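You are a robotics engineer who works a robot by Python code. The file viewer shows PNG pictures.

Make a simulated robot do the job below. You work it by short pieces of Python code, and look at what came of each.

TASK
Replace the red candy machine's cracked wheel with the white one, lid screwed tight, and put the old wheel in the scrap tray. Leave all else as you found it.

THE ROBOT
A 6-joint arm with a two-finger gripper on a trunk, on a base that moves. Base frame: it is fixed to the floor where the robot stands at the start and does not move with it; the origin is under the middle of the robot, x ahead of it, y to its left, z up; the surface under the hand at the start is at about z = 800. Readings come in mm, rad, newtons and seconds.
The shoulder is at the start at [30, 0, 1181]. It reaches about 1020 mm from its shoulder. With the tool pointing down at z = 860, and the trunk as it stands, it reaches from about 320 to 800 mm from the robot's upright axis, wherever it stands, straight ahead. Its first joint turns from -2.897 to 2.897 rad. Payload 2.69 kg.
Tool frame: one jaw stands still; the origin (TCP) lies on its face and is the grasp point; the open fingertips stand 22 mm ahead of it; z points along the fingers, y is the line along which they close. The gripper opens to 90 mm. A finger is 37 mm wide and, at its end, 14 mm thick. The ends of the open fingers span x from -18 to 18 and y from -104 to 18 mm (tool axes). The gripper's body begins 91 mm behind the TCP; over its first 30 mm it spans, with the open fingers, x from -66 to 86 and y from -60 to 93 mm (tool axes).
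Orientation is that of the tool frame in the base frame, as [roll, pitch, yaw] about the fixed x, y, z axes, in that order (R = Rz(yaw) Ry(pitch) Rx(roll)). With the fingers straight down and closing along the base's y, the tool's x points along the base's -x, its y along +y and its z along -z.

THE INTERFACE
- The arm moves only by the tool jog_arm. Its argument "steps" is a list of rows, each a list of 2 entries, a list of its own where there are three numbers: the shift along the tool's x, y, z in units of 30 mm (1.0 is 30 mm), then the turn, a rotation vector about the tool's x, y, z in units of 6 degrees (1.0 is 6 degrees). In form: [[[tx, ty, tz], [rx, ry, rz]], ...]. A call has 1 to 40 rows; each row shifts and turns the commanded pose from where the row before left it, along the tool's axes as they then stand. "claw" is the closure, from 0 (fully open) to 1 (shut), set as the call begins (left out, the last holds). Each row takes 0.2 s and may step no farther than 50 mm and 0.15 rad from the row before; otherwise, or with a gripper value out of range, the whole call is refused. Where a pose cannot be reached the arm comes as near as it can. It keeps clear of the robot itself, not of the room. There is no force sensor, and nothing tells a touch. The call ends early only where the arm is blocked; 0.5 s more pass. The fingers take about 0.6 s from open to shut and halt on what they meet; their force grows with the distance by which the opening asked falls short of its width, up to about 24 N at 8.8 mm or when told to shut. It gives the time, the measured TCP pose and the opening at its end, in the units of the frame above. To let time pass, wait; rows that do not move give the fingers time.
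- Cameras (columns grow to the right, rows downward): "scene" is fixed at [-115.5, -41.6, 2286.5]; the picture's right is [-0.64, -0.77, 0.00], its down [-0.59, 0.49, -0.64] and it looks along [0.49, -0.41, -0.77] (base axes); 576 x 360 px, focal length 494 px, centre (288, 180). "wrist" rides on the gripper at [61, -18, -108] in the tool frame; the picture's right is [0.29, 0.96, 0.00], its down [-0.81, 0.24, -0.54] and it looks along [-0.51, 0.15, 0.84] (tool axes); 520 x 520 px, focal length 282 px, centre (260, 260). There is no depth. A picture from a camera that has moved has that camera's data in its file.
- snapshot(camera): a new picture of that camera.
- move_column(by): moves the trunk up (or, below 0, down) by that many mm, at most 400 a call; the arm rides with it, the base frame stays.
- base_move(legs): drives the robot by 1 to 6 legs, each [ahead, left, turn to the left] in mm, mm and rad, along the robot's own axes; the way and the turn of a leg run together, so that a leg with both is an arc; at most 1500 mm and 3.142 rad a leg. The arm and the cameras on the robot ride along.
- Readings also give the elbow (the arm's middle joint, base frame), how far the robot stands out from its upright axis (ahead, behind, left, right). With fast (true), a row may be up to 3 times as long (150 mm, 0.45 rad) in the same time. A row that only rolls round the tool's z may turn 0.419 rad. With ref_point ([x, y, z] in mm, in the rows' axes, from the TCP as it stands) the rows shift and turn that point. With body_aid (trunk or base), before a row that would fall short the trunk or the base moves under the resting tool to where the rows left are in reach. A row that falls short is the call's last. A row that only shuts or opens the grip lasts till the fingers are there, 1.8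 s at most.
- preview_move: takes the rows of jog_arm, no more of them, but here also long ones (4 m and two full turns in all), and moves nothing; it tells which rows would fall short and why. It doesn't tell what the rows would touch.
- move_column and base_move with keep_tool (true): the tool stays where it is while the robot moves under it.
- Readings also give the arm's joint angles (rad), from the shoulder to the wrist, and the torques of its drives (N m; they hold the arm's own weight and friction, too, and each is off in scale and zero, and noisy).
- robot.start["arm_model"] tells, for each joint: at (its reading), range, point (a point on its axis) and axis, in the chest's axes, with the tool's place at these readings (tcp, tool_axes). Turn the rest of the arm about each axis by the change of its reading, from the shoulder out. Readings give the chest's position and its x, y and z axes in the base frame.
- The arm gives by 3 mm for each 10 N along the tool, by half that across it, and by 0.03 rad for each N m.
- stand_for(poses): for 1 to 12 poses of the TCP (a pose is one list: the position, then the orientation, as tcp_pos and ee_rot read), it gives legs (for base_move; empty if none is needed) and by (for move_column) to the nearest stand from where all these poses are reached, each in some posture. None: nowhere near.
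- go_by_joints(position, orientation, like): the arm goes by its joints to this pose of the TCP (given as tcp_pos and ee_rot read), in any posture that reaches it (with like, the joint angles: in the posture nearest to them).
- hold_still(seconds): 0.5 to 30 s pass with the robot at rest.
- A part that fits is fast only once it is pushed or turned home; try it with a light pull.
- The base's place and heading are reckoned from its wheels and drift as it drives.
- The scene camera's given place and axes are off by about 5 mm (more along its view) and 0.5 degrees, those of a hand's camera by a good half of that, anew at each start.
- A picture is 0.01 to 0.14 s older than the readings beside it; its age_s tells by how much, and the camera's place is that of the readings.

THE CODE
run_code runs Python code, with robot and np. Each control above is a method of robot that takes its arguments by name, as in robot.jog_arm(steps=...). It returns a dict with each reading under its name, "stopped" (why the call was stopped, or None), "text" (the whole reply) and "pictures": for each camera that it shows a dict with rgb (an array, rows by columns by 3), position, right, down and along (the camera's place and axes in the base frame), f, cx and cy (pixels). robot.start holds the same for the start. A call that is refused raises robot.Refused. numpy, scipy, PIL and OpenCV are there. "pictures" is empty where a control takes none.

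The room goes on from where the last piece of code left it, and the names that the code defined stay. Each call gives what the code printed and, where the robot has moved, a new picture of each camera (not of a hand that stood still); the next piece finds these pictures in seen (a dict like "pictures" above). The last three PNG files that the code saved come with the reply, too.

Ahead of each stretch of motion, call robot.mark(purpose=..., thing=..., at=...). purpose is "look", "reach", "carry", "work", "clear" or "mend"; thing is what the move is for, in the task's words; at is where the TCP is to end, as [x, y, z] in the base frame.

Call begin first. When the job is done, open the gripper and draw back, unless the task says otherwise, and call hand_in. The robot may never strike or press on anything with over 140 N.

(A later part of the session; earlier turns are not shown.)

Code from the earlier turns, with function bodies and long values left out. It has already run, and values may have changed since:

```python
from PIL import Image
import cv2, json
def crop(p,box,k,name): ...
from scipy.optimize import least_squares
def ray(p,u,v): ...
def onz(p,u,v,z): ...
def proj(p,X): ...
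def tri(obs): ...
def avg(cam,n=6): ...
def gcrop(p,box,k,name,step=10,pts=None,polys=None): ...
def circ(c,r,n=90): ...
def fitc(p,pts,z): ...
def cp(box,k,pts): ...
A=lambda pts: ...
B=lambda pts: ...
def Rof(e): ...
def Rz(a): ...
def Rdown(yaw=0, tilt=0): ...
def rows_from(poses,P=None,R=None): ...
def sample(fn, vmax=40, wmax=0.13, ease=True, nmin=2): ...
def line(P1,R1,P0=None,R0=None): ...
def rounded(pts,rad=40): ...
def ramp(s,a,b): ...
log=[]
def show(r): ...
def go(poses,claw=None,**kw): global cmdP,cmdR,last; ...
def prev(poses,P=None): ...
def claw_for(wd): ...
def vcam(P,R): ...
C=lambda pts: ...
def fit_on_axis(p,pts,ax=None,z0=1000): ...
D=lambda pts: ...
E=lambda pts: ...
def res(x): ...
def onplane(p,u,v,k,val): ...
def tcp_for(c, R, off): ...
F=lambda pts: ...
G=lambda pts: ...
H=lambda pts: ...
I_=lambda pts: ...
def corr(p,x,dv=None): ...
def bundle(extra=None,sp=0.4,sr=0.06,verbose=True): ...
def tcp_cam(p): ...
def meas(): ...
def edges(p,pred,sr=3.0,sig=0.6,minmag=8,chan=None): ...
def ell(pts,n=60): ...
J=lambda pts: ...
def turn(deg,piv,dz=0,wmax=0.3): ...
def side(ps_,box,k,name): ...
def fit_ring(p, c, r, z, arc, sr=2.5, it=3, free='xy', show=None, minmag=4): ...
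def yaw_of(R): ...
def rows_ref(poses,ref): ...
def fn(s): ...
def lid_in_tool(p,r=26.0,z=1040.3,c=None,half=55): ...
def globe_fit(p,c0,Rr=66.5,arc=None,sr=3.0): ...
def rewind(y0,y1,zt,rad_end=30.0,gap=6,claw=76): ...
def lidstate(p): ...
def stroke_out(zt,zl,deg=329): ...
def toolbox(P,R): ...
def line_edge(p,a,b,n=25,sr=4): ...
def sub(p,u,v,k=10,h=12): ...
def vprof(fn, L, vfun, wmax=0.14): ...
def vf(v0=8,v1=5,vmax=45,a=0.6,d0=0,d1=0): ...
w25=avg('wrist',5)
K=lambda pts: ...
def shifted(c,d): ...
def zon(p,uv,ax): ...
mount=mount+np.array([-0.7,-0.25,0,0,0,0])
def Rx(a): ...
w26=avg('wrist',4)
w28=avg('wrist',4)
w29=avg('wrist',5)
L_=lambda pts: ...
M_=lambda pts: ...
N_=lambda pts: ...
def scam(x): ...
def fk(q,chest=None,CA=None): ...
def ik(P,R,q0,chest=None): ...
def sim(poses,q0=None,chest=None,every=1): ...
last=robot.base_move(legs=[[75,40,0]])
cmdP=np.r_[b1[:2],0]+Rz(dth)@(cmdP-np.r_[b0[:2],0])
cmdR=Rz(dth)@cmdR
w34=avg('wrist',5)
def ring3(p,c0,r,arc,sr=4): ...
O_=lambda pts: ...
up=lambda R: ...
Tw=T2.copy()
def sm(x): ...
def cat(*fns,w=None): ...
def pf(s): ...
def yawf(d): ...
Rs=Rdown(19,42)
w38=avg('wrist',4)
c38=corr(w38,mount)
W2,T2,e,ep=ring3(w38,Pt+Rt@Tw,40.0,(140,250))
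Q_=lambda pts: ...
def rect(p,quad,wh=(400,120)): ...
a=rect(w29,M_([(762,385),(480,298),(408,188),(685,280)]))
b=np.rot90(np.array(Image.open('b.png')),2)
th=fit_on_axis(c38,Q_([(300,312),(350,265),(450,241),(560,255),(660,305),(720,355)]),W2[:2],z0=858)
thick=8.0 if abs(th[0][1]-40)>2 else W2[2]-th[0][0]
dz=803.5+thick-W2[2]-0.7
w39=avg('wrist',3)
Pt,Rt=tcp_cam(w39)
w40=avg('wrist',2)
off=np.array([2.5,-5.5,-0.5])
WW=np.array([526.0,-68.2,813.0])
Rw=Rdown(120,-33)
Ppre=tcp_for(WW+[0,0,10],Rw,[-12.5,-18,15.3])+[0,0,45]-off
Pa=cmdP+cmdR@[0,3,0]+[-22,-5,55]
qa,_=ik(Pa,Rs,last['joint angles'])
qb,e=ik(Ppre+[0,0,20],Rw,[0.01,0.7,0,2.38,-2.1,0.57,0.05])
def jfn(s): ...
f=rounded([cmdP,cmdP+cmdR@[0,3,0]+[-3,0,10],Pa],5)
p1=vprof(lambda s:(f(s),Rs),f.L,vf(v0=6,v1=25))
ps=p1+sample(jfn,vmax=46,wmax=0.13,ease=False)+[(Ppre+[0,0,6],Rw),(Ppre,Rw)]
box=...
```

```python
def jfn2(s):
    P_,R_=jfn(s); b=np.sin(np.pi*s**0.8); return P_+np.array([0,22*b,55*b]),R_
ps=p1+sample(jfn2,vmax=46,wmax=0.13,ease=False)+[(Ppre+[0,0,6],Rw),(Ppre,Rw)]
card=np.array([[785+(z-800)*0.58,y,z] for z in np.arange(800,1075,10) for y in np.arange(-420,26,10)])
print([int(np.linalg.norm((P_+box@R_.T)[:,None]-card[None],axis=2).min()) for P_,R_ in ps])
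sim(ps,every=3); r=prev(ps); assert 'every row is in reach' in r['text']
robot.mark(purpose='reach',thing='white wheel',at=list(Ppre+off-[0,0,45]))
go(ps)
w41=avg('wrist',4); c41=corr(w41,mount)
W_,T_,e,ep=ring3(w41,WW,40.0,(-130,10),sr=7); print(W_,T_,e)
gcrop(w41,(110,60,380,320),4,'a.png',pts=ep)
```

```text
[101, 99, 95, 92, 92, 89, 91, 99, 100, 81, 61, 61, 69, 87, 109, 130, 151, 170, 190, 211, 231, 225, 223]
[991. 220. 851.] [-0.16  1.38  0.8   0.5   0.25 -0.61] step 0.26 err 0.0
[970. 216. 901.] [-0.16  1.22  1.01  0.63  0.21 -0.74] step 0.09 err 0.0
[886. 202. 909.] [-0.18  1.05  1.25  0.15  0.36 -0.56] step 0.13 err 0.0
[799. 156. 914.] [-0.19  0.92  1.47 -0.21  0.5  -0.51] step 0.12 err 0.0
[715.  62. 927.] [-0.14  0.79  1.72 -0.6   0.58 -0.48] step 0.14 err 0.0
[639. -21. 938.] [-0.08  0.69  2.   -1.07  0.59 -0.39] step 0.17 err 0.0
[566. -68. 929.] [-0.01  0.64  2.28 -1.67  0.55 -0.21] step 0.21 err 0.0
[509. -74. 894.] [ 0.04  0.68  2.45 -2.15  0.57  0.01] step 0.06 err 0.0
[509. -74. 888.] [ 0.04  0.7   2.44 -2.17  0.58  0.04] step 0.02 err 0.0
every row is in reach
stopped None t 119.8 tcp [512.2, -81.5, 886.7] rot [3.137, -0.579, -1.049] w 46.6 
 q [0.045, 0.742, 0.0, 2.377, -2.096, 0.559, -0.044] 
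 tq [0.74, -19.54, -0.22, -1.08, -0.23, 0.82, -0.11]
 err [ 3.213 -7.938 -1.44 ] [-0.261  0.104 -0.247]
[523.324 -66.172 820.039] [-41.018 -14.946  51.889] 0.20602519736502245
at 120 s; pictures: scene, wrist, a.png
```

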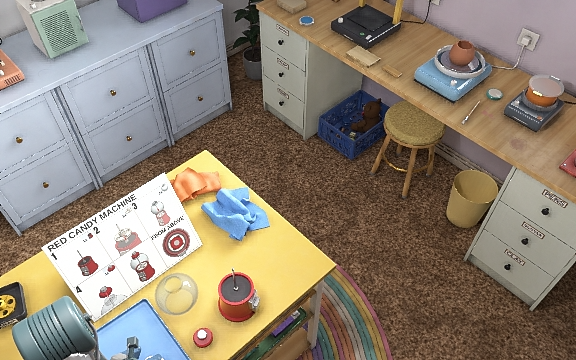

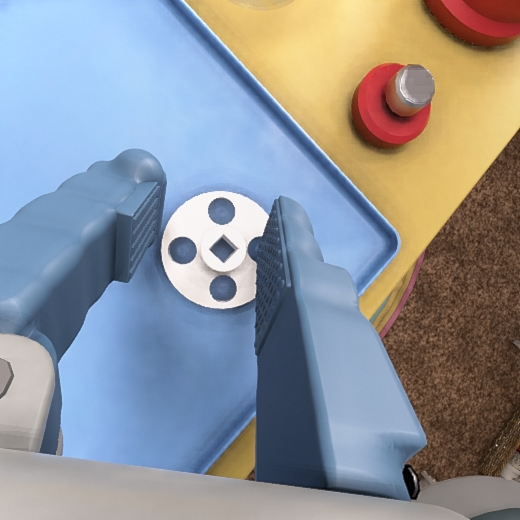

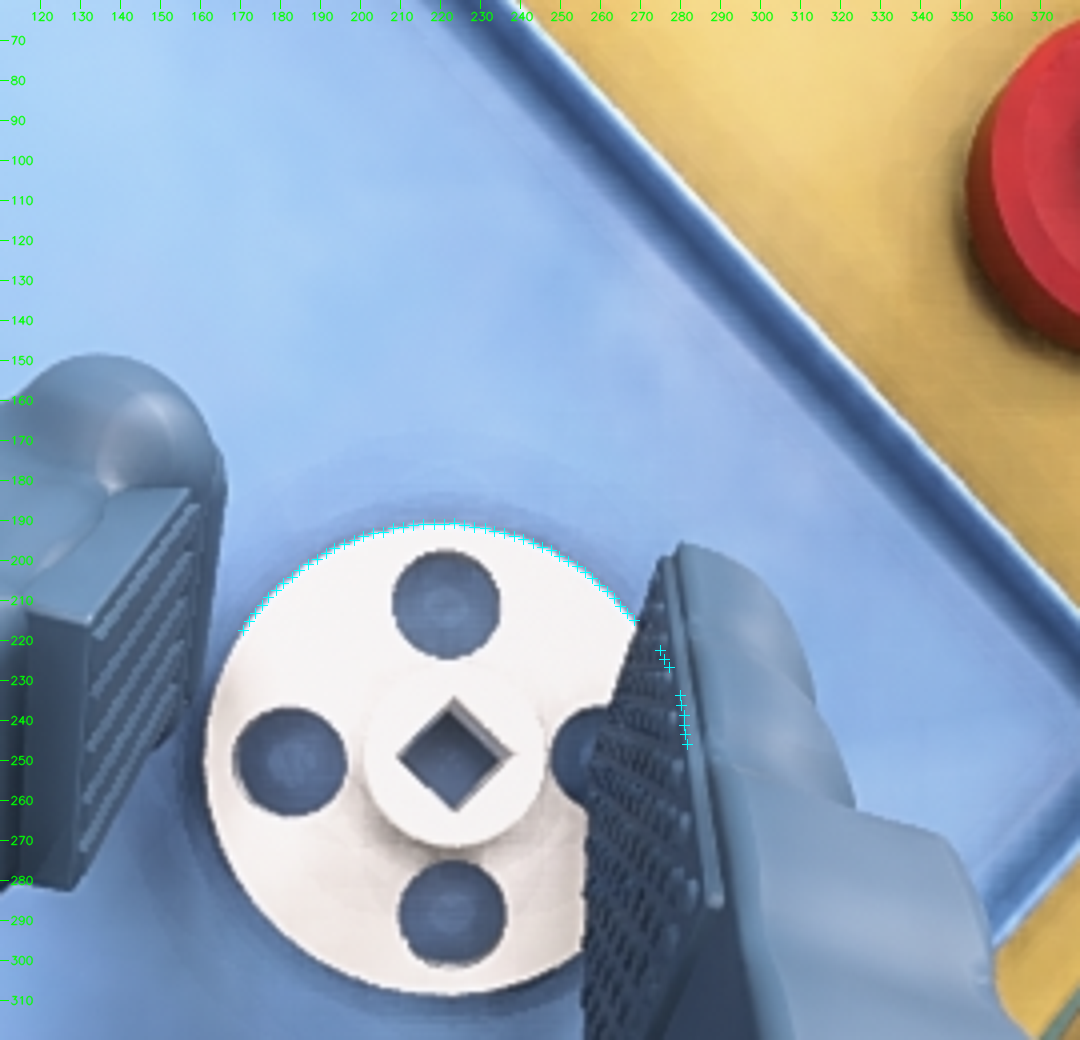

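```python
W_,T_,e,ep=ring3(w41,[524,-66.5,813],40.0,(-85,150),sr=6); print(W_,T_,e)
def holes_az(p,Wc,az0,which=(0,1,2,3)):
    cc=corr(p,mount); out=[]
    for k in which:
        a=np.radians(az0+90*k); c0=Wc[:2]+26.7*np.array([np.cos(a),np.sin(a)])
        r=fit_ring(cc,c0,9.1,Wc[2],(0,354),sr=3,free='xyr'); d=r[0]-Wc[:2]
        out.append((round(np.degrees(np.arctan2(d[1],d[0]))-90*k,2)%90,round(np.linalg.norm(d),2),round(r[1],2),round(r[3],2)))
    return out
print(holes_az(w41,W_,45,(0,1,3)))
assert e<0.1
hub_cmd=cmdP+cmdR@(T_+10*up(cmdR))
P2_=tcp_for(hub_cmd,Rw,[-12.5,-17,15.3])+[0,0,8]; P3_=tcp_for(hub_cmd,Rw,[-12.5,-14.3,15.3])+[0,0,0.5]
f=rounded([cmdP,P2_,P3_],4)
go(vprof(lambda s:(f(s),Rw),f.L,vf(v0=8,v1=3,vmax=14,a=0.5)))
w42=avg('wrist',4); W_,T_,e,ep=ring3(w42,W_,40.0,(60,160),sr=6); print(W_,T_,e,'hub mid',T_+10*up(cmdR))
gcrop(w42,(110,100,380,340),4,'a.png',pts=ep)
```

```text
[524.552 -67.369 813.335] [-43.295 -15.443  58.406] 0.06780907067219744
[(np.float64(44.77), np.float64(26.33), np.float64(9.14), np.float64(0.11)), (np.float64(44.85), np.float64(26.35), np.float64(9.19), np.float64(0.07)), (np.float64(44.93000000000001), np.float64(26.39), np.float64(9.19), np.float64(0.05))]
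stopped None t 121.1 tcp [512.8, -77.9, 843.6] rot [3.137, -0.579, -1.049] w 46.6 
 q [0.037, 0.864, 0.0, 2.337, -2.19, 0.602, 0.08] 
 tq [1.0, -20.83, 0.36, -0.02, -0.13, 0.77, -0.02]
 err [ 3.998 -6.945 -2.116] [-0.261  0.104 -0.247]
[525.019 -68.137 814.087] [-18.973 -13.724  24.186] 0.028166932495139463 hub mid [-13.527 -13.724  15.799]
at 121 s; pictures: scene, wrist, a.png
```

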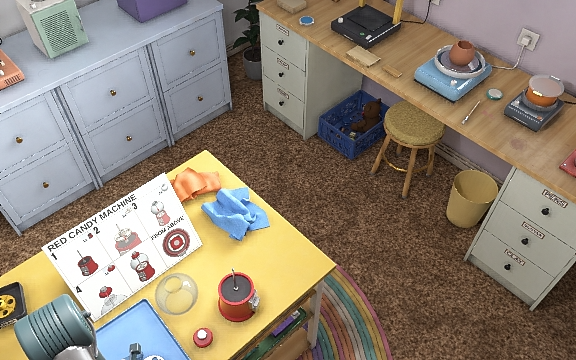

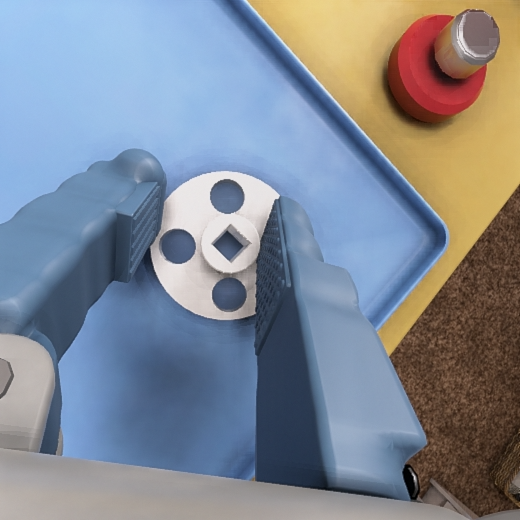

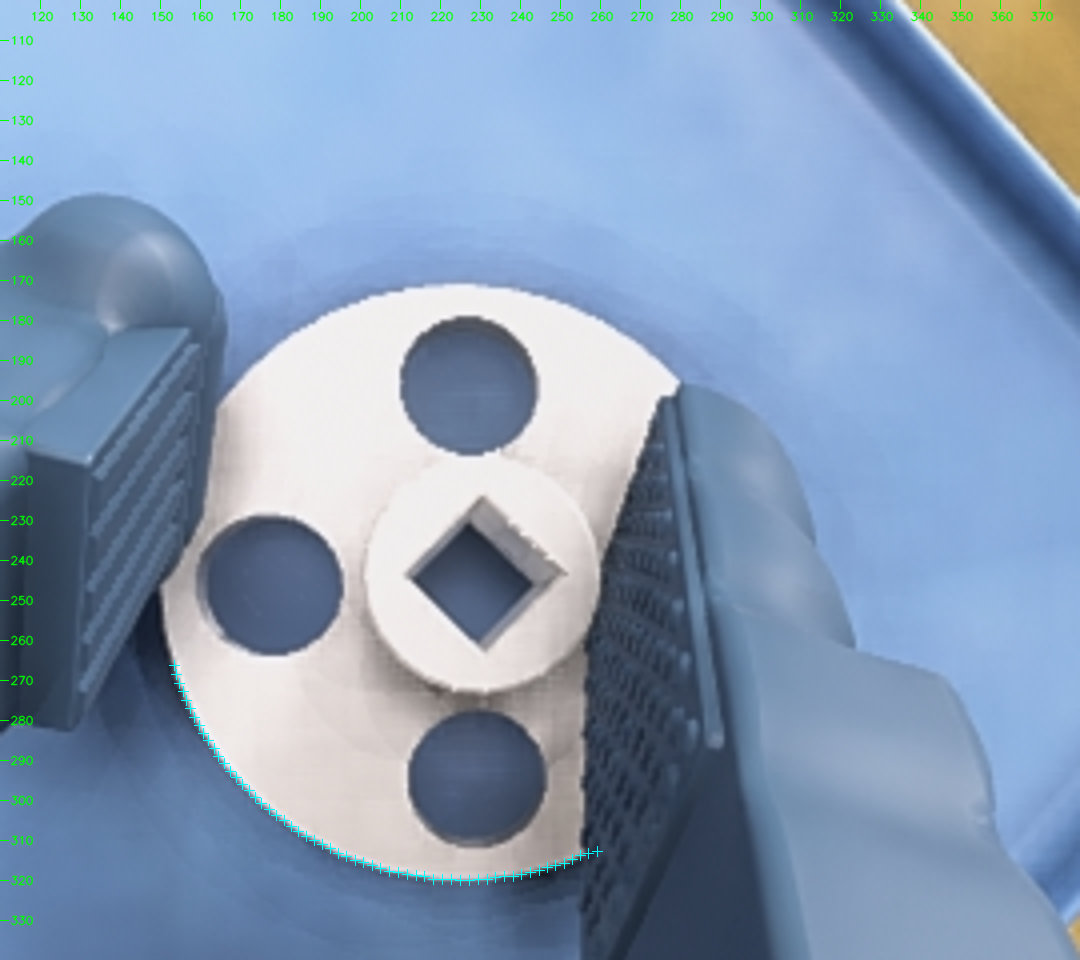

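```python
go([(cmdP+cmdR@[0,-0.5,0],Rw)]*4,claw=1.0)
w43=avg('wrist',3); W_,Tn,e,ep=ring3(w43,W_,40.0,(70,160),sr=4); print(W_,Tn,e,holes_az(w43,W_,45,(1,3)))
assert 24<last['gripper_width']<30
Rp=Rdown(120-59.5,-33)
off=np.array([2.8,-6.3,-1.2]); AX2=np.array([533.6,-387.3])
wc0=cmdP+cmdR@Tn; wcT=np.r_[AX2,1058]-off
f=rounded([wc0,wc0+[0,0,60],[wcT[0],-290,1078],wcT+[0,0,20],wcT],[40,60,15])
def pf(s):
    R=Rdown(120-59.5*ramp(s,0.1,0.88),-33); return f(s)-R@Tn,R
ps=vprof(pf,f.L,vf(v0=8,v1=5,vmax=42,a=0.5))
sim(ps,every=3); r=prev(ps); assert 'every row is in reach' in r['text']
robot.mark(purpose='carry',thing='white wheel',at=list(np.r_[AX2,910]-Rp@Tn))
go(ps)
w44=avg('wrist',5); c44=corr(w44,mount); Pt,Rt=tcp_cam(w44)
W_,T_,e,ep=ring3(w44,Pt+Rt@Tn,40.0,(10,100),sr=4); print(W_,T_,e,holes_az(w44,W_,75.3,(0,2)))
gcrop(w44,(140,150,320,330),6,'a.png',pts=proj(c44,[[*AX2,1032]]))
```

```text
stopped None t 122.5 tcp [512.7, -78.3, 844.9] rot [3.135, -0.582, -1.051] w 26.4 
 q [0.033, 0.866, 0.0, 2.337, -2.19, 0.607, 0.084] 
 tq [1.74, -19.4, -0.16, 0.1, -0.13, 0.58, 0.07]
 err [ 3.465 -7.595 -0.816] [-0.458  0.102 -0.425]
[524.56  -67.224 811.373] [-19.875 -13.107  25.429] 0.03237860439813289 [(np.float64(45.2), np.float64(26.39), np.float64(9.38), np.float64(0.04)), (np.float64(44.94999999999999), np.float64(26.89), np.float64(9.34), np.float64(0.05))]
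[509. -71. 856.] [ 0.02  0.81  2.41 -2.23  0.61  0.13] step 0.07 err 0.0
[510. -99. 933.] [ 0.08  0.58  2.41 -1.83  0.52 -0.24] step 0.26 err 0.0
[ 513. -191. 1019.] [ 0.28  0.43  2.23 -1.12  0.61 -0.87] step 0.21 err 0.0
[ 517. -286. 1099.] [ 0.45  0.43  1.92 -0.75  0.89 -1.14] step 0.12 err 0.0
[ 518. -373. 1108.] [ 0.59  0.54  1.7  -0.7   0.98 -1.22] step 0.03 err 0.0
[ 518. -377. 1091.] [ 0.6   0.57  1.7  -0.71  0.95 -1.2 ] step 0.01 err 0.0
every row is in reach
stopped None t 126.0 tcp [520.5, -382.4, 1091.6] rot [3.139, -0.58, -2.089] w 26.4 
 q [0.578, 0.621, 0.0, 1.634, -0.71, 0.99, -1.201] 
 tq [1.19, -23.74, 0.17, -7.83, -0.87, 0.22, -0.04]
 err [ 2.496 -5.4    0.249] [-0.14   0.223 -0.272]
[ 534.379 -386.843 1059.03 ] [-19.314 -13.185  25.218] 0.036838890922336276 [(np.float64(75.3), np.float64(26.24), np.float64(9.08), np.float64(0.21)), (np.float64(75.48000000000002), np.float64(26.69), np.float64(9.3), np.float64(0.07))]
at 126 s; pictures: scene, wrist, a.png
```

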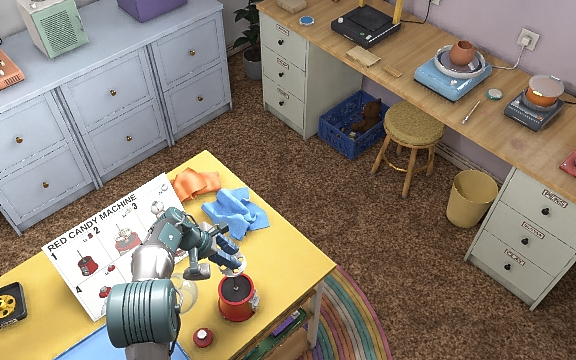

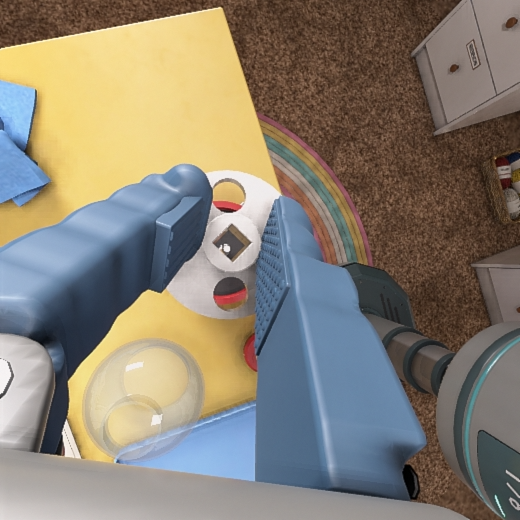

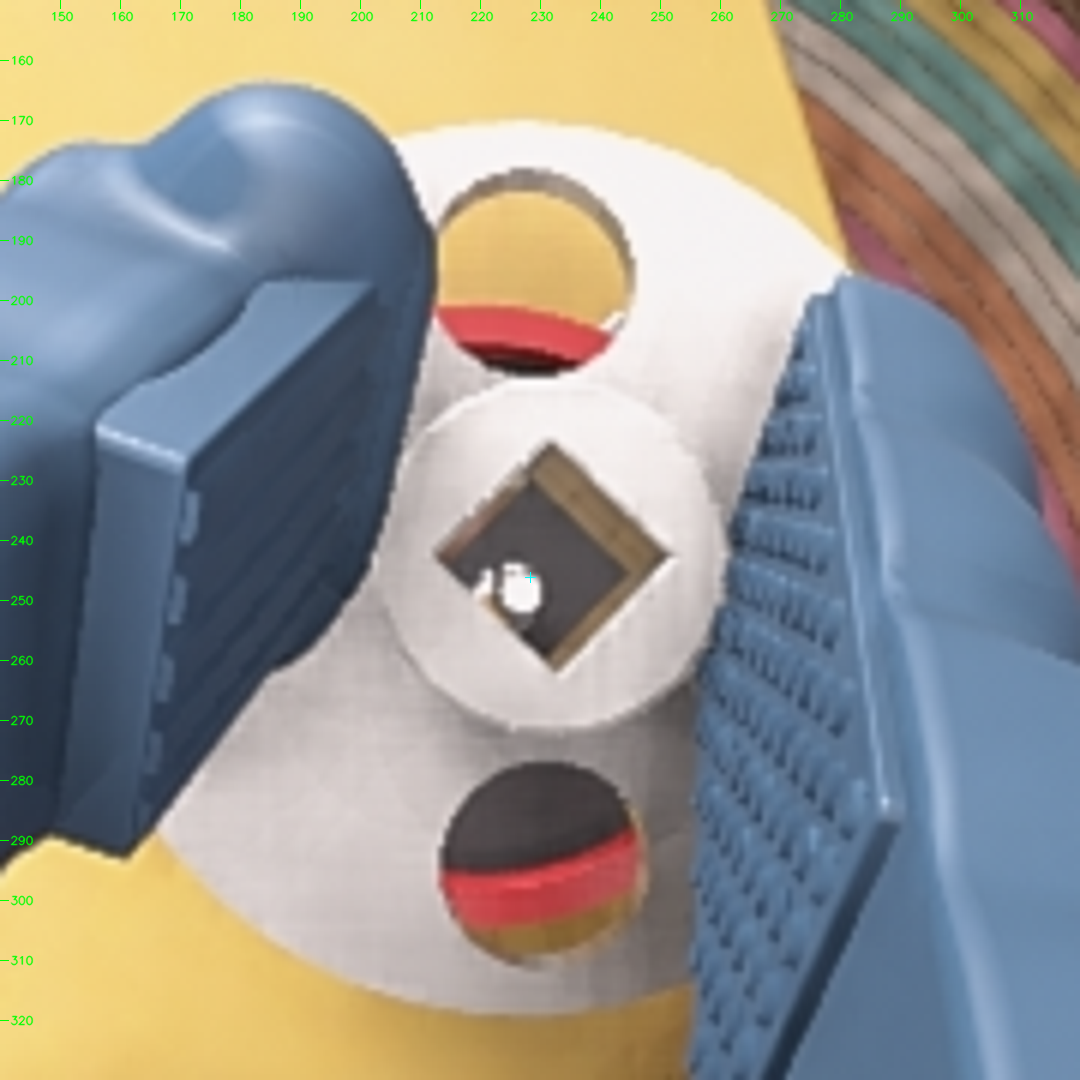

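```python
S_=lambda pts:cp((140,150),6,pts)
tip=onz(c44,*S_([(520,592)])[0],1032); print('tip',tip)
sqt=np.array([onz(c44,*q,W_[2]+20) for q in S_([(550,440),(671,555),(556,672),(434,555)])]); print('sq top',sqt.mean(0),[np.linalg.norm(sqt[i]-sqt[i-1]).round(1) for i in range(4)],[np.degrees(np.arctan2(*(sqt[i]-sqt[i-1])[1::-1])).round(1)%90 for i in range(4)])
sqb=np.array([onz(c44,*q,W_[2]-8) for q in S_([(530,480),(629,574),(538,660)])]); print('sq bottom',(sqb[0]+sqb[2])/2,np.linalg.norm(sqb[0]-sqb[1]))
print('wheel',W_)
rimo=S_([(437,307),(520,308),(612,337),(455,925),(540,922),(635,885)])
print('rim',fitc(c44,rimo,909))
```

```text
tip [ 535.032 -386.078 1032.   ]
sq top [ 534.129 -387.017 1079.03 ] [np.float64(12.7), np.float64(13.1), np.float64(13.0), np.float64(13.1)] [np.float64(29.900000000000006), np.float64(31.5), np.float64(30.0), np.float64(30.6)]
sq bottom [ 534.165 -387.276 1051.03 ] 12.882389442861985
wheel [ 534.379 -386.843 1059.03 ]
rim (array([ 535.857, -386.481]), np.float64(55.07628376227773), np.float64(0.13908214169001296))
at 126 s; pictures: none, as the robot has not moved
```

```python
Tn=T_.copy()
f=rounded([cmdP,cmdP+[0.9,1.0,-8],cmdP+[0.9,1.0,-125]],3)
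go(vprof(lambda s:(f(s),Rp),f.L,lambda d,L:min(7 if d<25 else 7+0.5*(d-25),18,4+0.5*(L-d))))
w45=avg('wrist',5); c45=corr(w45,mount); Pt,Rt=tcp_cam(w45)
W_,T_,e,ep=ring3(w45,Pt+Rt@Tn,40.0,(10,100),sr=3); print(W_,T_,e,holes_az(w45,W_,75.3,(0,2)))
gcrop(w45,(130,130,330,350),5,'a.png',pts=proj(c45,[[*W_[:2],1032]]))
```

```text
stopped None t 128.7 tcp [521.6, -382.7, 964.3] rot [3.141, -0.58, -2.089] w 26.4 
 q [0.576, 0.82, 0.0, 1.667, -0.836, 0.824, -0.995] 
 tq [1.1, -26.12, -0.35, -6.52, -0.86, 0.36, 0.05]
 err [ 2.696 -6.7   -2.051] [-0.187  0.139 -0.209]
[ 534.593 -387.345  933.286] [-19.099 -13.237  24.924] 0.047342575813800636 [(np.float64(74.91), np.float64(25.9), np.float64(8.78), np.float64(0.22)), (np.float64(75.32), np.float64(26.57), np.float64(9.22), np.float64(0.1))]
at 129 s; pictures: scene, wrist, a.png
```

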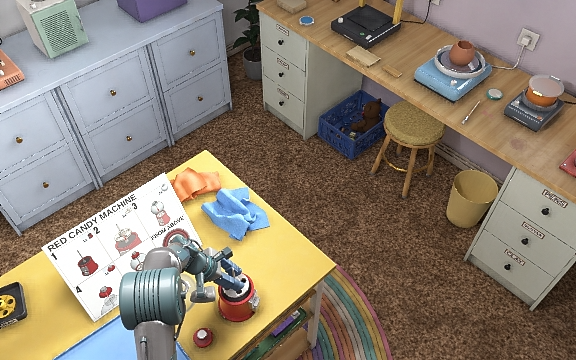

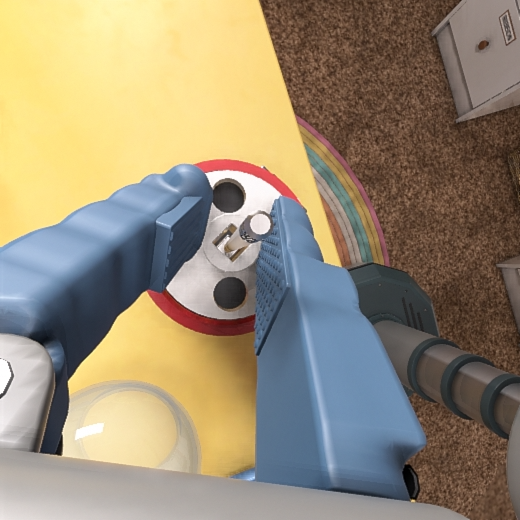

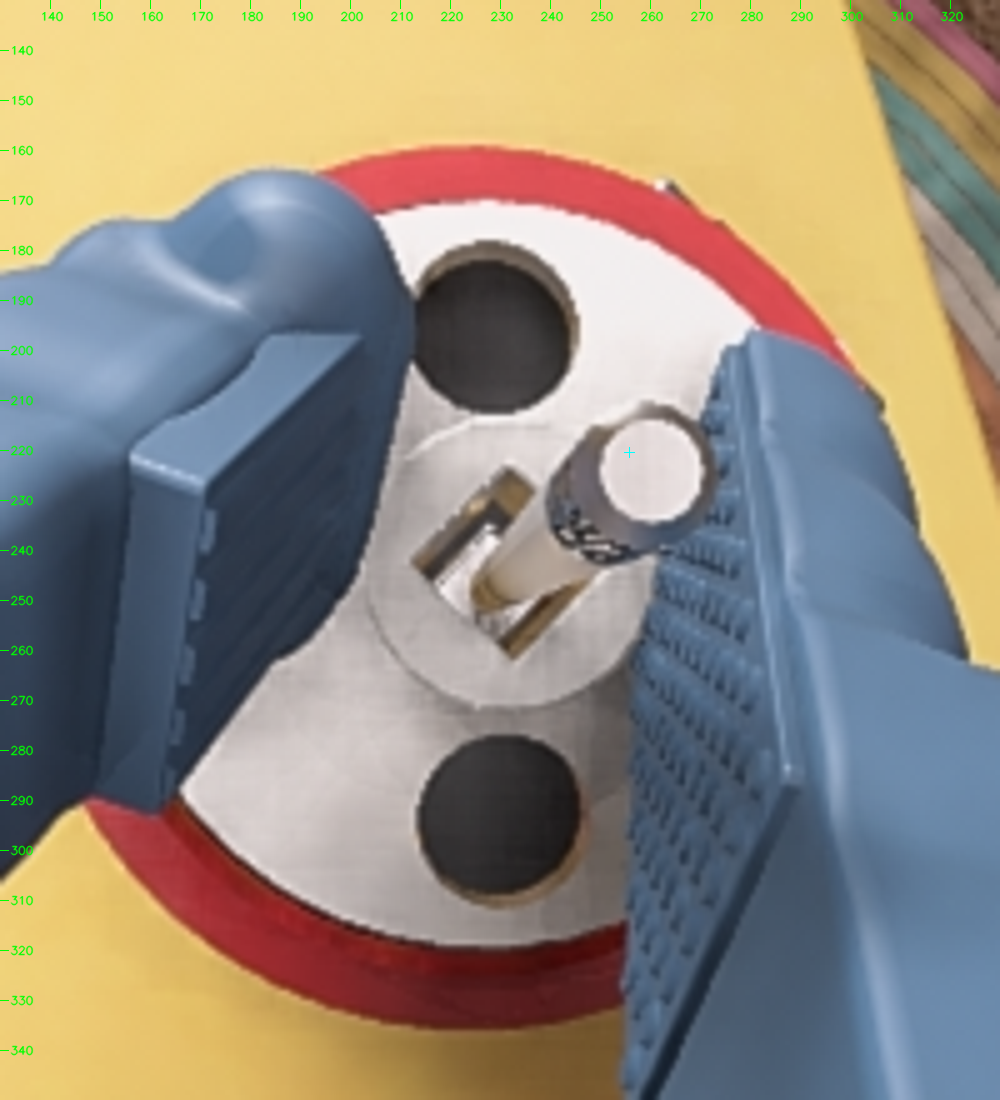

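```python
U_=lambda pts:cp((130,130),5,pts)
ro=U_([(320,175),(400,152),(480,146),(580,157),(700,207),(790,280),(850,370),(90,815),(150,895),(240,970),(350,1015),(480,1030),(600,1017)])
e_=np.vstack([fit_ring(c45,W_[:2],55.0,909,a,sr=4,it=2)[4] for a in ((-160,-100),(10,85))])
for z in (907,909,911): print(z,fitc(c45,ro,z),fitc(c45,e_,z))
print('tip',onz(c45,*U_([(651,470)])[0],1032))
gcrop(w45,(205,215,260,270),18,'a.png',step=5,polys=[proj(c45,[[*(W_[:2]+9.12*np.array([np.cos(a),np.sin(a)])),W_[2]-8] for a in np.radians(75.3+90*np.arange(5))])])
print('rod foot',[onz(c45,*U_([(497,590)])[0],z) for z in (912,920)])
```

```text
907 (array([ 534.033, -386.557]), np.float64(55.79426956725341), np.float64(0.3427226726543823)) (array([ 534.134, -386.747]), np.float64(55.69851698327255), np.float64(0.24250961181863742))
909 (array([ 534.146, -386.51 ]), np.float64(55.17054619310682), np.float64(0.338891380598018)) (array([ 534.245, -386.698]), np.float64(55.07586402594803), np.float64(0.23979860019470284))
911 (array([ 534.259, -386.463]), np.float64(54.54682281897053), np.float64(0.3350600885416716)) (array([ 534.357, -386.649]), np.float64(54.45321106862295), np.float64(0.23708758857077006))
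tip [ 533.953 -386.497 1032.   ]
rod foot [array([ 533.825, -386.327,  912.   ]), array([ 534.297, -386.144,  920.   ])]
at 129 s; pictures: a.png
```

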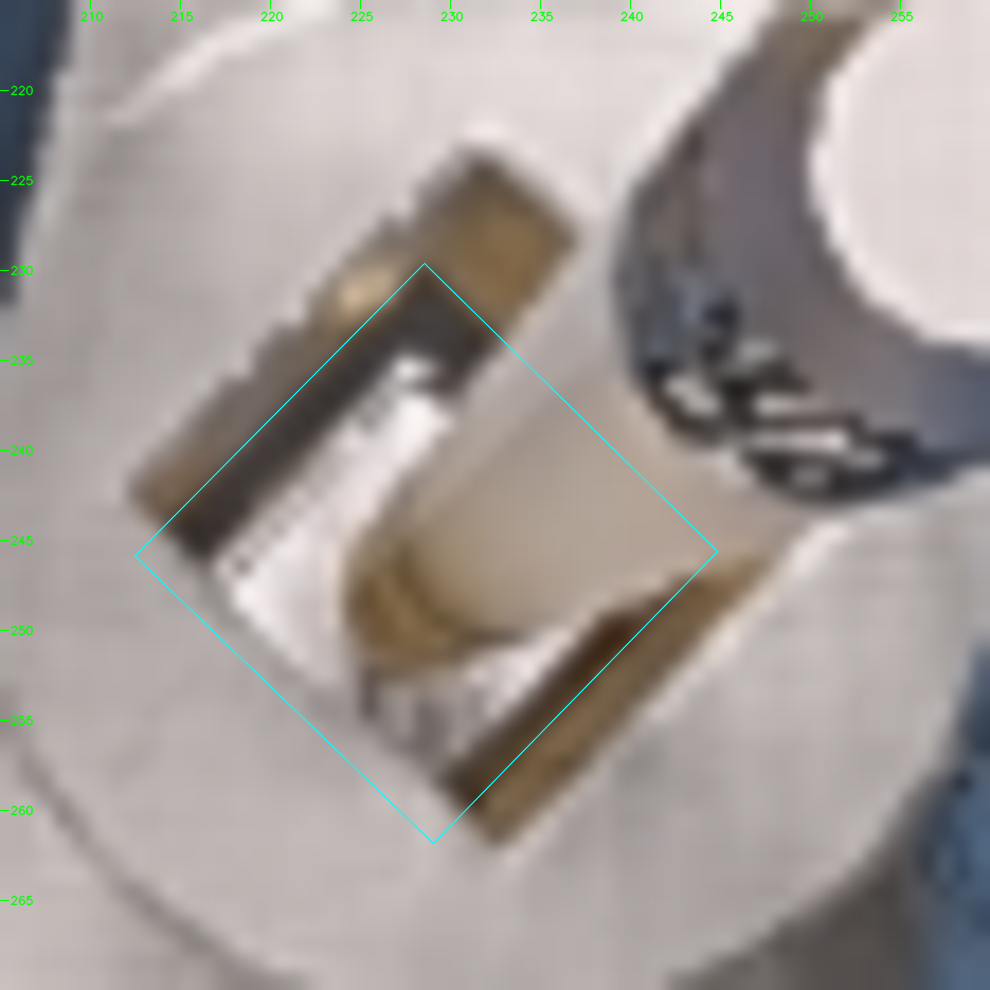

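```python
f=rounded([cmdP,cmdP+[-0.4,0.8,-5],cmdP+[-0.4,0.8,-24]],2)
go(vprof(lambda s:(f(s),Rp),f.L,vf(v0=4,v1=2.5,vmax=5)))
w46=avg('wrist',3); Pt,Rt=tcp_cam(w46); print(ring3(w46,Pt+Rt@Tn,40.0,(10,100),sr=3)[:3])
robot.mark(purpose='work',thing='white wheel',at=list(np.r_[AX2,910]-Rp@Tn))
go([(cmdP+[0,0,-2],Rp),(cmdP+[0,0,-4],Rp),(cmdP+[0,0,-5],Rp)])
w47=avg('wrist',4); c47=corr(w47,mount); Pt,Rt=tcp_cam(w47); W_,T_,e,ep=ring3(w47,Pt+Rt@Tn,40.0,(10,100),sr=3); print(W_,T_,e)
side([w46,w47],(110,110,350,360),3.1,'a.png')
```

```text
stopped None t 130.2 tcp [522.5, -382.5, 942.6] rot [-3.141, -0.583, -2.091] w 26.4 
 q [0.574, 0.859, 0.0, 1.67, -0.869, 0.798, -0.946] 
 tq [1.23, -25.71, -0.15, -4.72, -0.38, 0.7, -0.13]
 err [ 3.996 -7.3    0.249] [-0.365  0.175 -0.287]
(array([ 535.034, -386.358,  909.424]), array([-20.012, -13.202,  25.71 ]), np.float64(0.03007858346814629))
stopped None t 131.0 tcp [522.0, -382.8, 941.5] rot [3.137, -0.58, -2.085] w 26.4 
 q [0.574, 0.866, 0.0, 1.662, -0.864, 0.803, -0.953] 
 tq [-0.11, -20.26, -0.26, -3.3, 0.13, -0.59, 0.3]
 err [ 3.496 -7.6    4.149] [-0.093  0.306 -0.105]
[ 535.261 -386.077  908.529] [-19.226 -13.248  24.945] 0.03296468112235473
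at 131 s; pictures: scene, wrist, a.png
```

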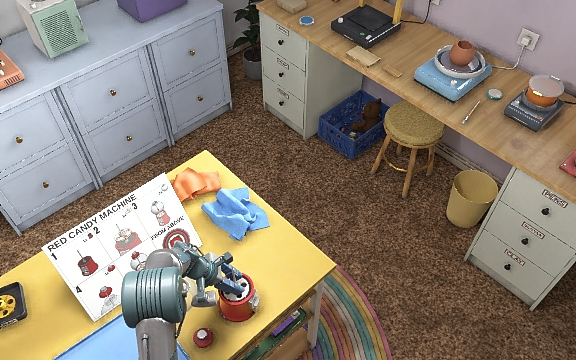

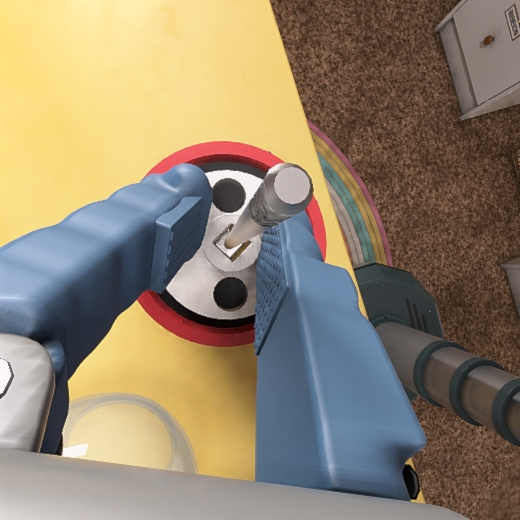

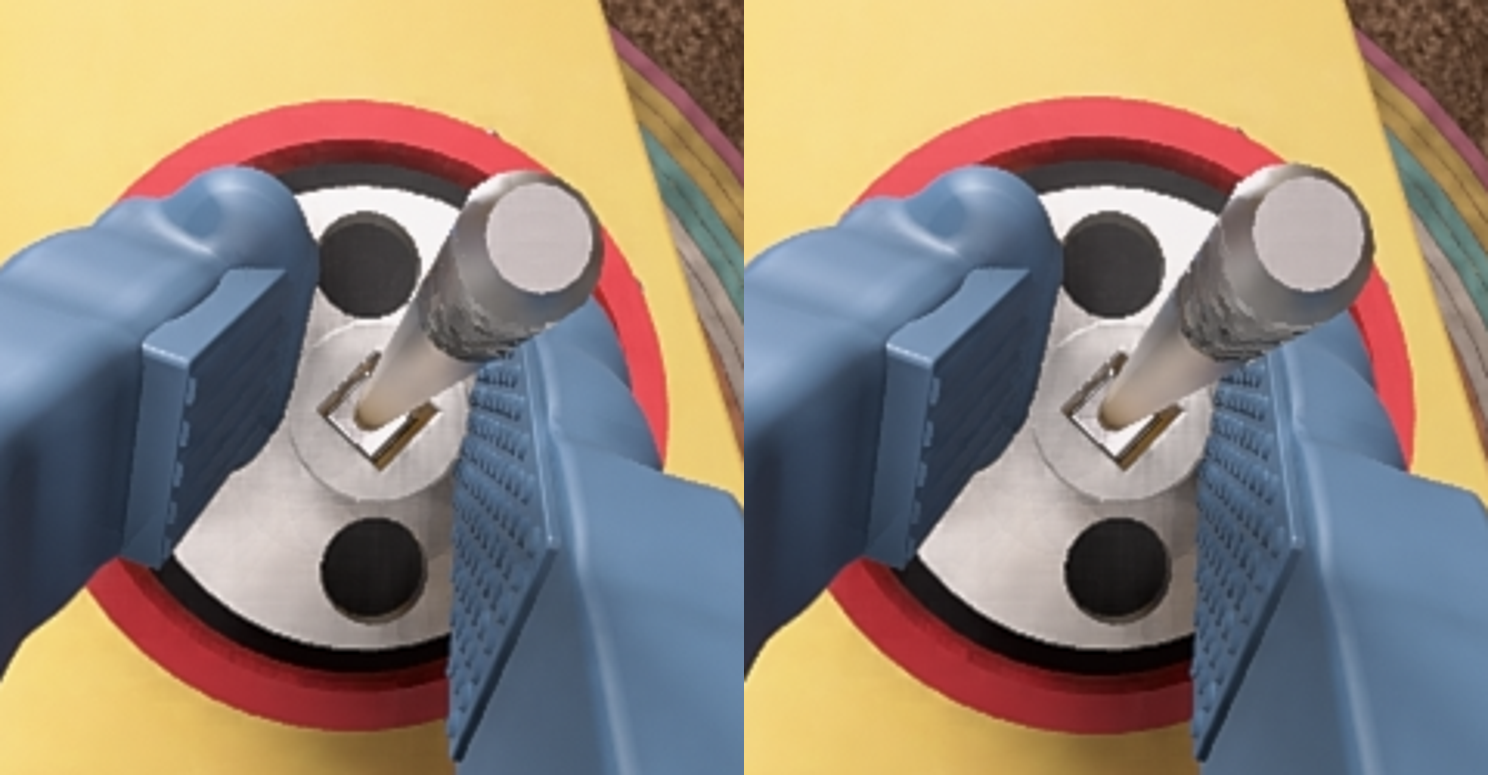

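```python
def rimfit(p,c0,arcs,r=55.1,z0=909.5):
    cc=corr(p,mount); c=np.array(c0[:2]); z=z0
    for sr in (4,2.5,1.5):
        e=np.vstack([edges(p,proj(cc,np.c_[c[0]+r*np.cos(t),c[1]+r*np.sin(t),np.full(len(t),z)]),sr=sr,minmag=4) for t in [np.radians(np.linspace(*a,40)) for a in arcs]])
        o=least_squares(lambda x:np.linalg.norm(np.array([onz(cc,u,v,x[2])[:2] for u,v in e])-x[:2],axis=1)-r,[*c,z],loss='soft_l1',f_scale=0.15); c=o.x[:2]; z=o.x[2]
    return o.x,np.median(np.abs(o.fun)).round(3)
for nm,p in (('w46',w46),('w47',w47)):
    print(nm,'rim',rimfit(p,[535,-386.3],((-150,-100),(5,95))),'wheel',rimfit(p,[535,-386.3],((-122,-108),(5,95)),r=40.0,z0=909))
print('old w34 rim',rimfit(w34,[532.6,-387.1],((60,300),)),'wheel',rimfit(w34,[532.6,-387.1],((60,300),),r=40.0,z0=910))
print('old w25 rim',rimfit(w25,[532.3,-387],((-120,120),)),'wheel',rimfit(w25,[532.3,-387],((-120,120),),r=40.0,z0=910))
print('old w26 rim',rimfit(w26,[534.2,-387.5],((-120,120),)),'wheel',rimfit(w26,[534.2,-387.5],((-120,120),),r=40.0,z0=910))
print('old w28 rim',rimfit(w28,[535.6,-386.5],((-120,120),)),'wheel',rimfit(w28,[535.6,-386.5],((-120,120),),r=40.0,z0=910))
for l in log[-12:]: print(l['time_s'],l['tcp_pos'],l['joint torques'])
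```

```text
w46 rim (array([ 534.898, -387.191,  909.441]), np.float64(0.06)) wheel (array([ 534.881, -386.691,  911.084]), np.float64(0.054))
w47 rim (array([ 535.286, -386.679,  908.957]), np.float64(0.06)) wheel (array([ 535.218, -386.207,  909.149]), np.float64(0.043))
old w34 rim (array([ 533.62 , -386.816,  910.082]), np.float64(0.062)) wheel (array([ 532.627, -387.059,  910.097]), np.float64(0.058))
old w25 rim (array([ 533.817, -387.003,  909.41 ]), np.float64(0.077)) wheel (array([ 533.824, -387.049,  909.443]), np.float64(0.068))
old w26 rim (array([ 534.456, -387.498,  908.958]), np.float64(0.053)) wheel (array([ 534.406, -387.612,  908.875]), np.float64(0.059))
old w28 rim (array([ 535.495, -387.783,  909.191]), np.float64(0.082)) wheel (array([ 535.422, -387.845,  909.598]), np.float64(0.067))
104.7 [531.8, -376.2, 938.9] [0.37, -24.45, 0.4, -5.33, 0.31, 0.72, -0.07]
106.1 [529.7, -374.3, 961.7] [0.6, -23.81, 0.12, -5.98, 0.22, 0.84, 0.08]
112.6 [999.4, 217.3, 897.0] [1.31, -34.77, 0.35, -10.54, -0.05, -1.18, -0.08]
114.1 [998.3, 208.9, 843.9] [1.68, -32.35, 0.45, -8.65, -0.16, -0.85, -0.14]
114.8 [999.6, 210.2, 845.1] [0.86, -33.8, 0.77, -10.12, -0.1, -0.87, -0.02]
119.8 [512.2, -81.5, 886.7] [0.74, -19.54, -0.22, -1.08, -0.23, 0.82, -0.11]
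121.1 [512.8, -77.9, 843.6] [1.0, -20.83, 0.36, -0.02, -0.13, 0.77, -0.02]
122.5 [512.7, -78.3, 844.9] [1.74, -19.4, -0.16, 0.1, -0.13, 0.58, 0.07]
126.0 [520.5, -382.4, 1091.6] [1.19, -23.74, 0.17, -7.83, -0.87, 0.22, -0.04]
128.7 [521.6, -382.7, 964.3] [1.1, -26.12, -0.35, -6.52, -0.86, 0.36, 0.05]
130.2 [522.5, -382.5, 942.6] [1.23, -25.71, -0.15, -4.72, -0.38, 0.7, -0.13]
131.0 [522.0, -382.8, 941.5] [-0.11, -20.26, -0.26, -3.3, 0.13, -0.59, 0.3]
at 131 s; pictures: none, as the robot has not moved
```

```python
Ppress=cmdP.copy()
go([(Ppress+[0,0,4],Rp),(Ppress+[0,0,7],Rp),(Ppress+[0,0,8.5],Rp)])
w48=avg('wrist',4)
print('rim',rimfit(w48,[535,-386.3],((-150,-100),(5,95))),'wheel',rimfit(w48,[535,-386.3],((-122,-108),(5,95)),r=40.0,z0=909.5))
side([w47,w48],(110,110,350,360),3.1,'a.png')
```

```text
stopped None t 131.9 tcp [521.1, -380.7, 946.2] rot [-3.14, -0.579, -2.089] w 26.4 
 q [0.574, 0.852, 0.0, 1.67, -0.86, 0.801, -0.955] 
 tq [0.38, -26.09, 0.11, -6.26, -0.48, 0.86, -0.04]
 err [ 2.596 -5.5    0.349] [-0.189  0.02  -0.141]
rim (array([ 534.46 , -385.517,  908.45 ]), np.float64(0.05)) wheel (array([ 534.494, -384.972,  913.633]), np.float64(0.053))
at 132 s; pictures: scene, wrist, a.png
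```

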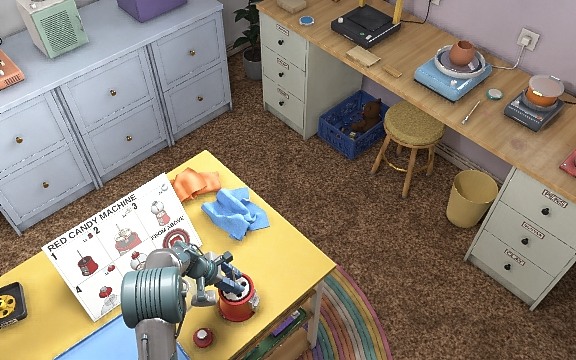

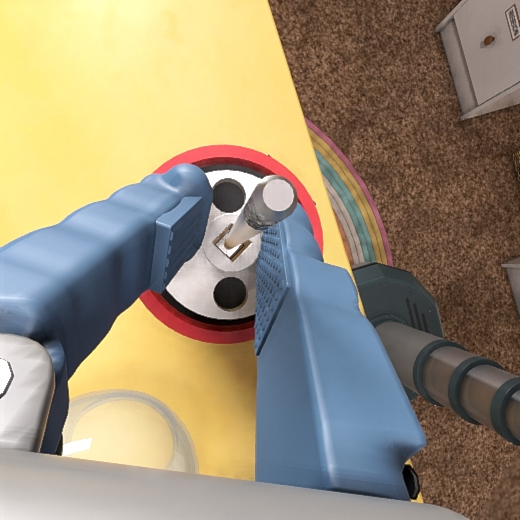

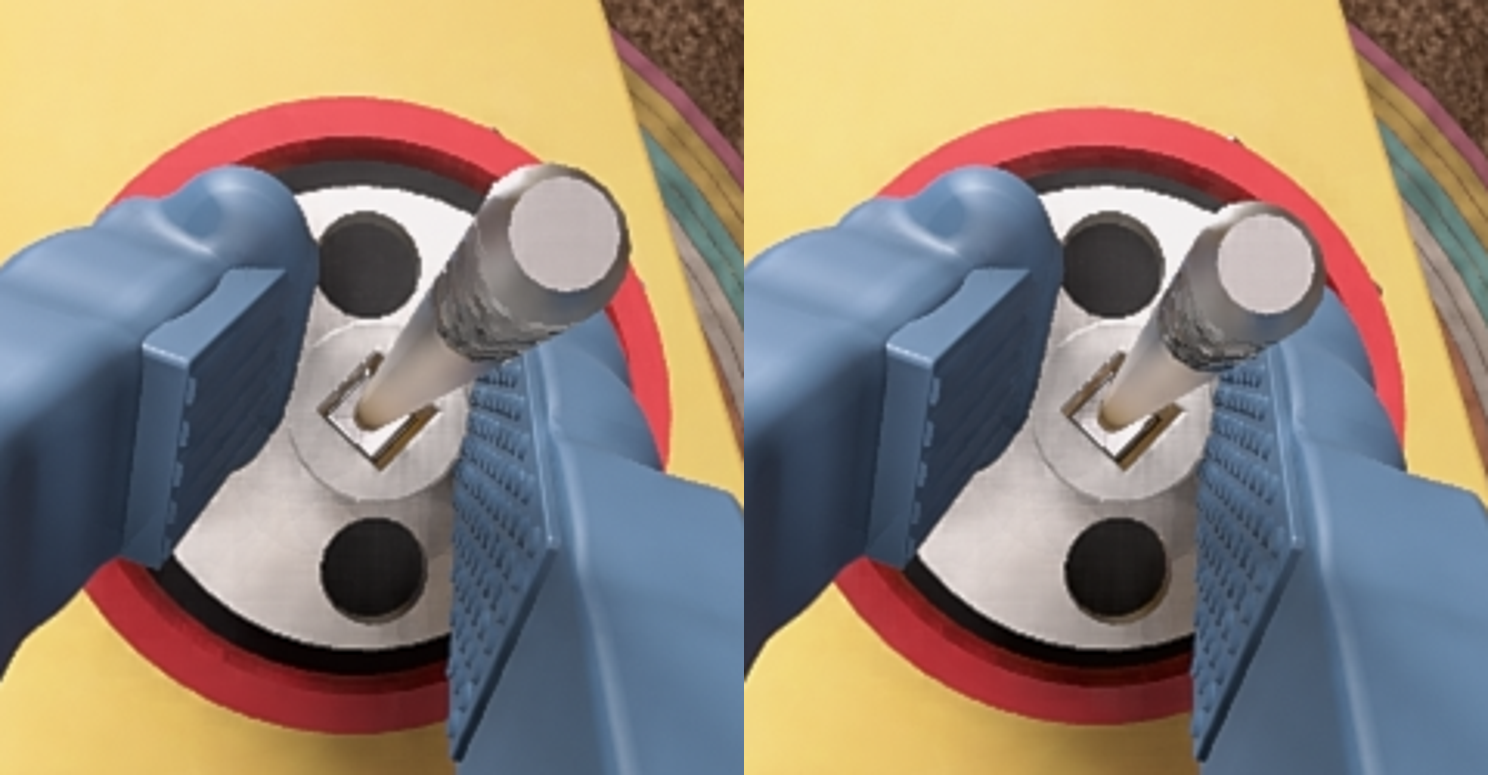

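```python
Pz=Ppress+[0,0,3.8]   # just seated, no load
go(vprof(line(Pz+[0,0,20],Rp),15,vf(v0=5,v1=4,vmax=7))+[(Pz+[0,-0.3,z],Rp) for z in (17,11,6,2,-1.5,-5,-8,-10.5,-10.5)])
w49=avg('wrist',4)
print('rim',rimfit(w49,[535,-386.3],((-150,-100),(5,95))),'wheel',rimfit(w49,[535,-386.3],((-122,-108),(5,95)),r=40.0,z0=909.5))
side([w47,w49],(110,110,350,360),3.1,'a.png')
```

```text
stopped None t 134.4 tcp [522.3, -381.1, 940.8] rot [-3.14, -0.583, -2.091] w 26.4 
 q [0.572, 0.871, 0.0, 1.656, -0.867, 0.801, -0.948] 
 tq [-0.94, -10.82, 0.3, -0.08, 1.47, -2.15, -0.17]
 err [ 3.796 -5.6   10.149] [-0.388  0.133 -0.256]
rim (array([ 535.008, -386.21 ,  909.117]), np.float64(0.049)) wheel (array([ 535.344, -385.651,  909.121]), np.float64(0.051))
at 134 s; pictures: scene, wrist, a.png
```

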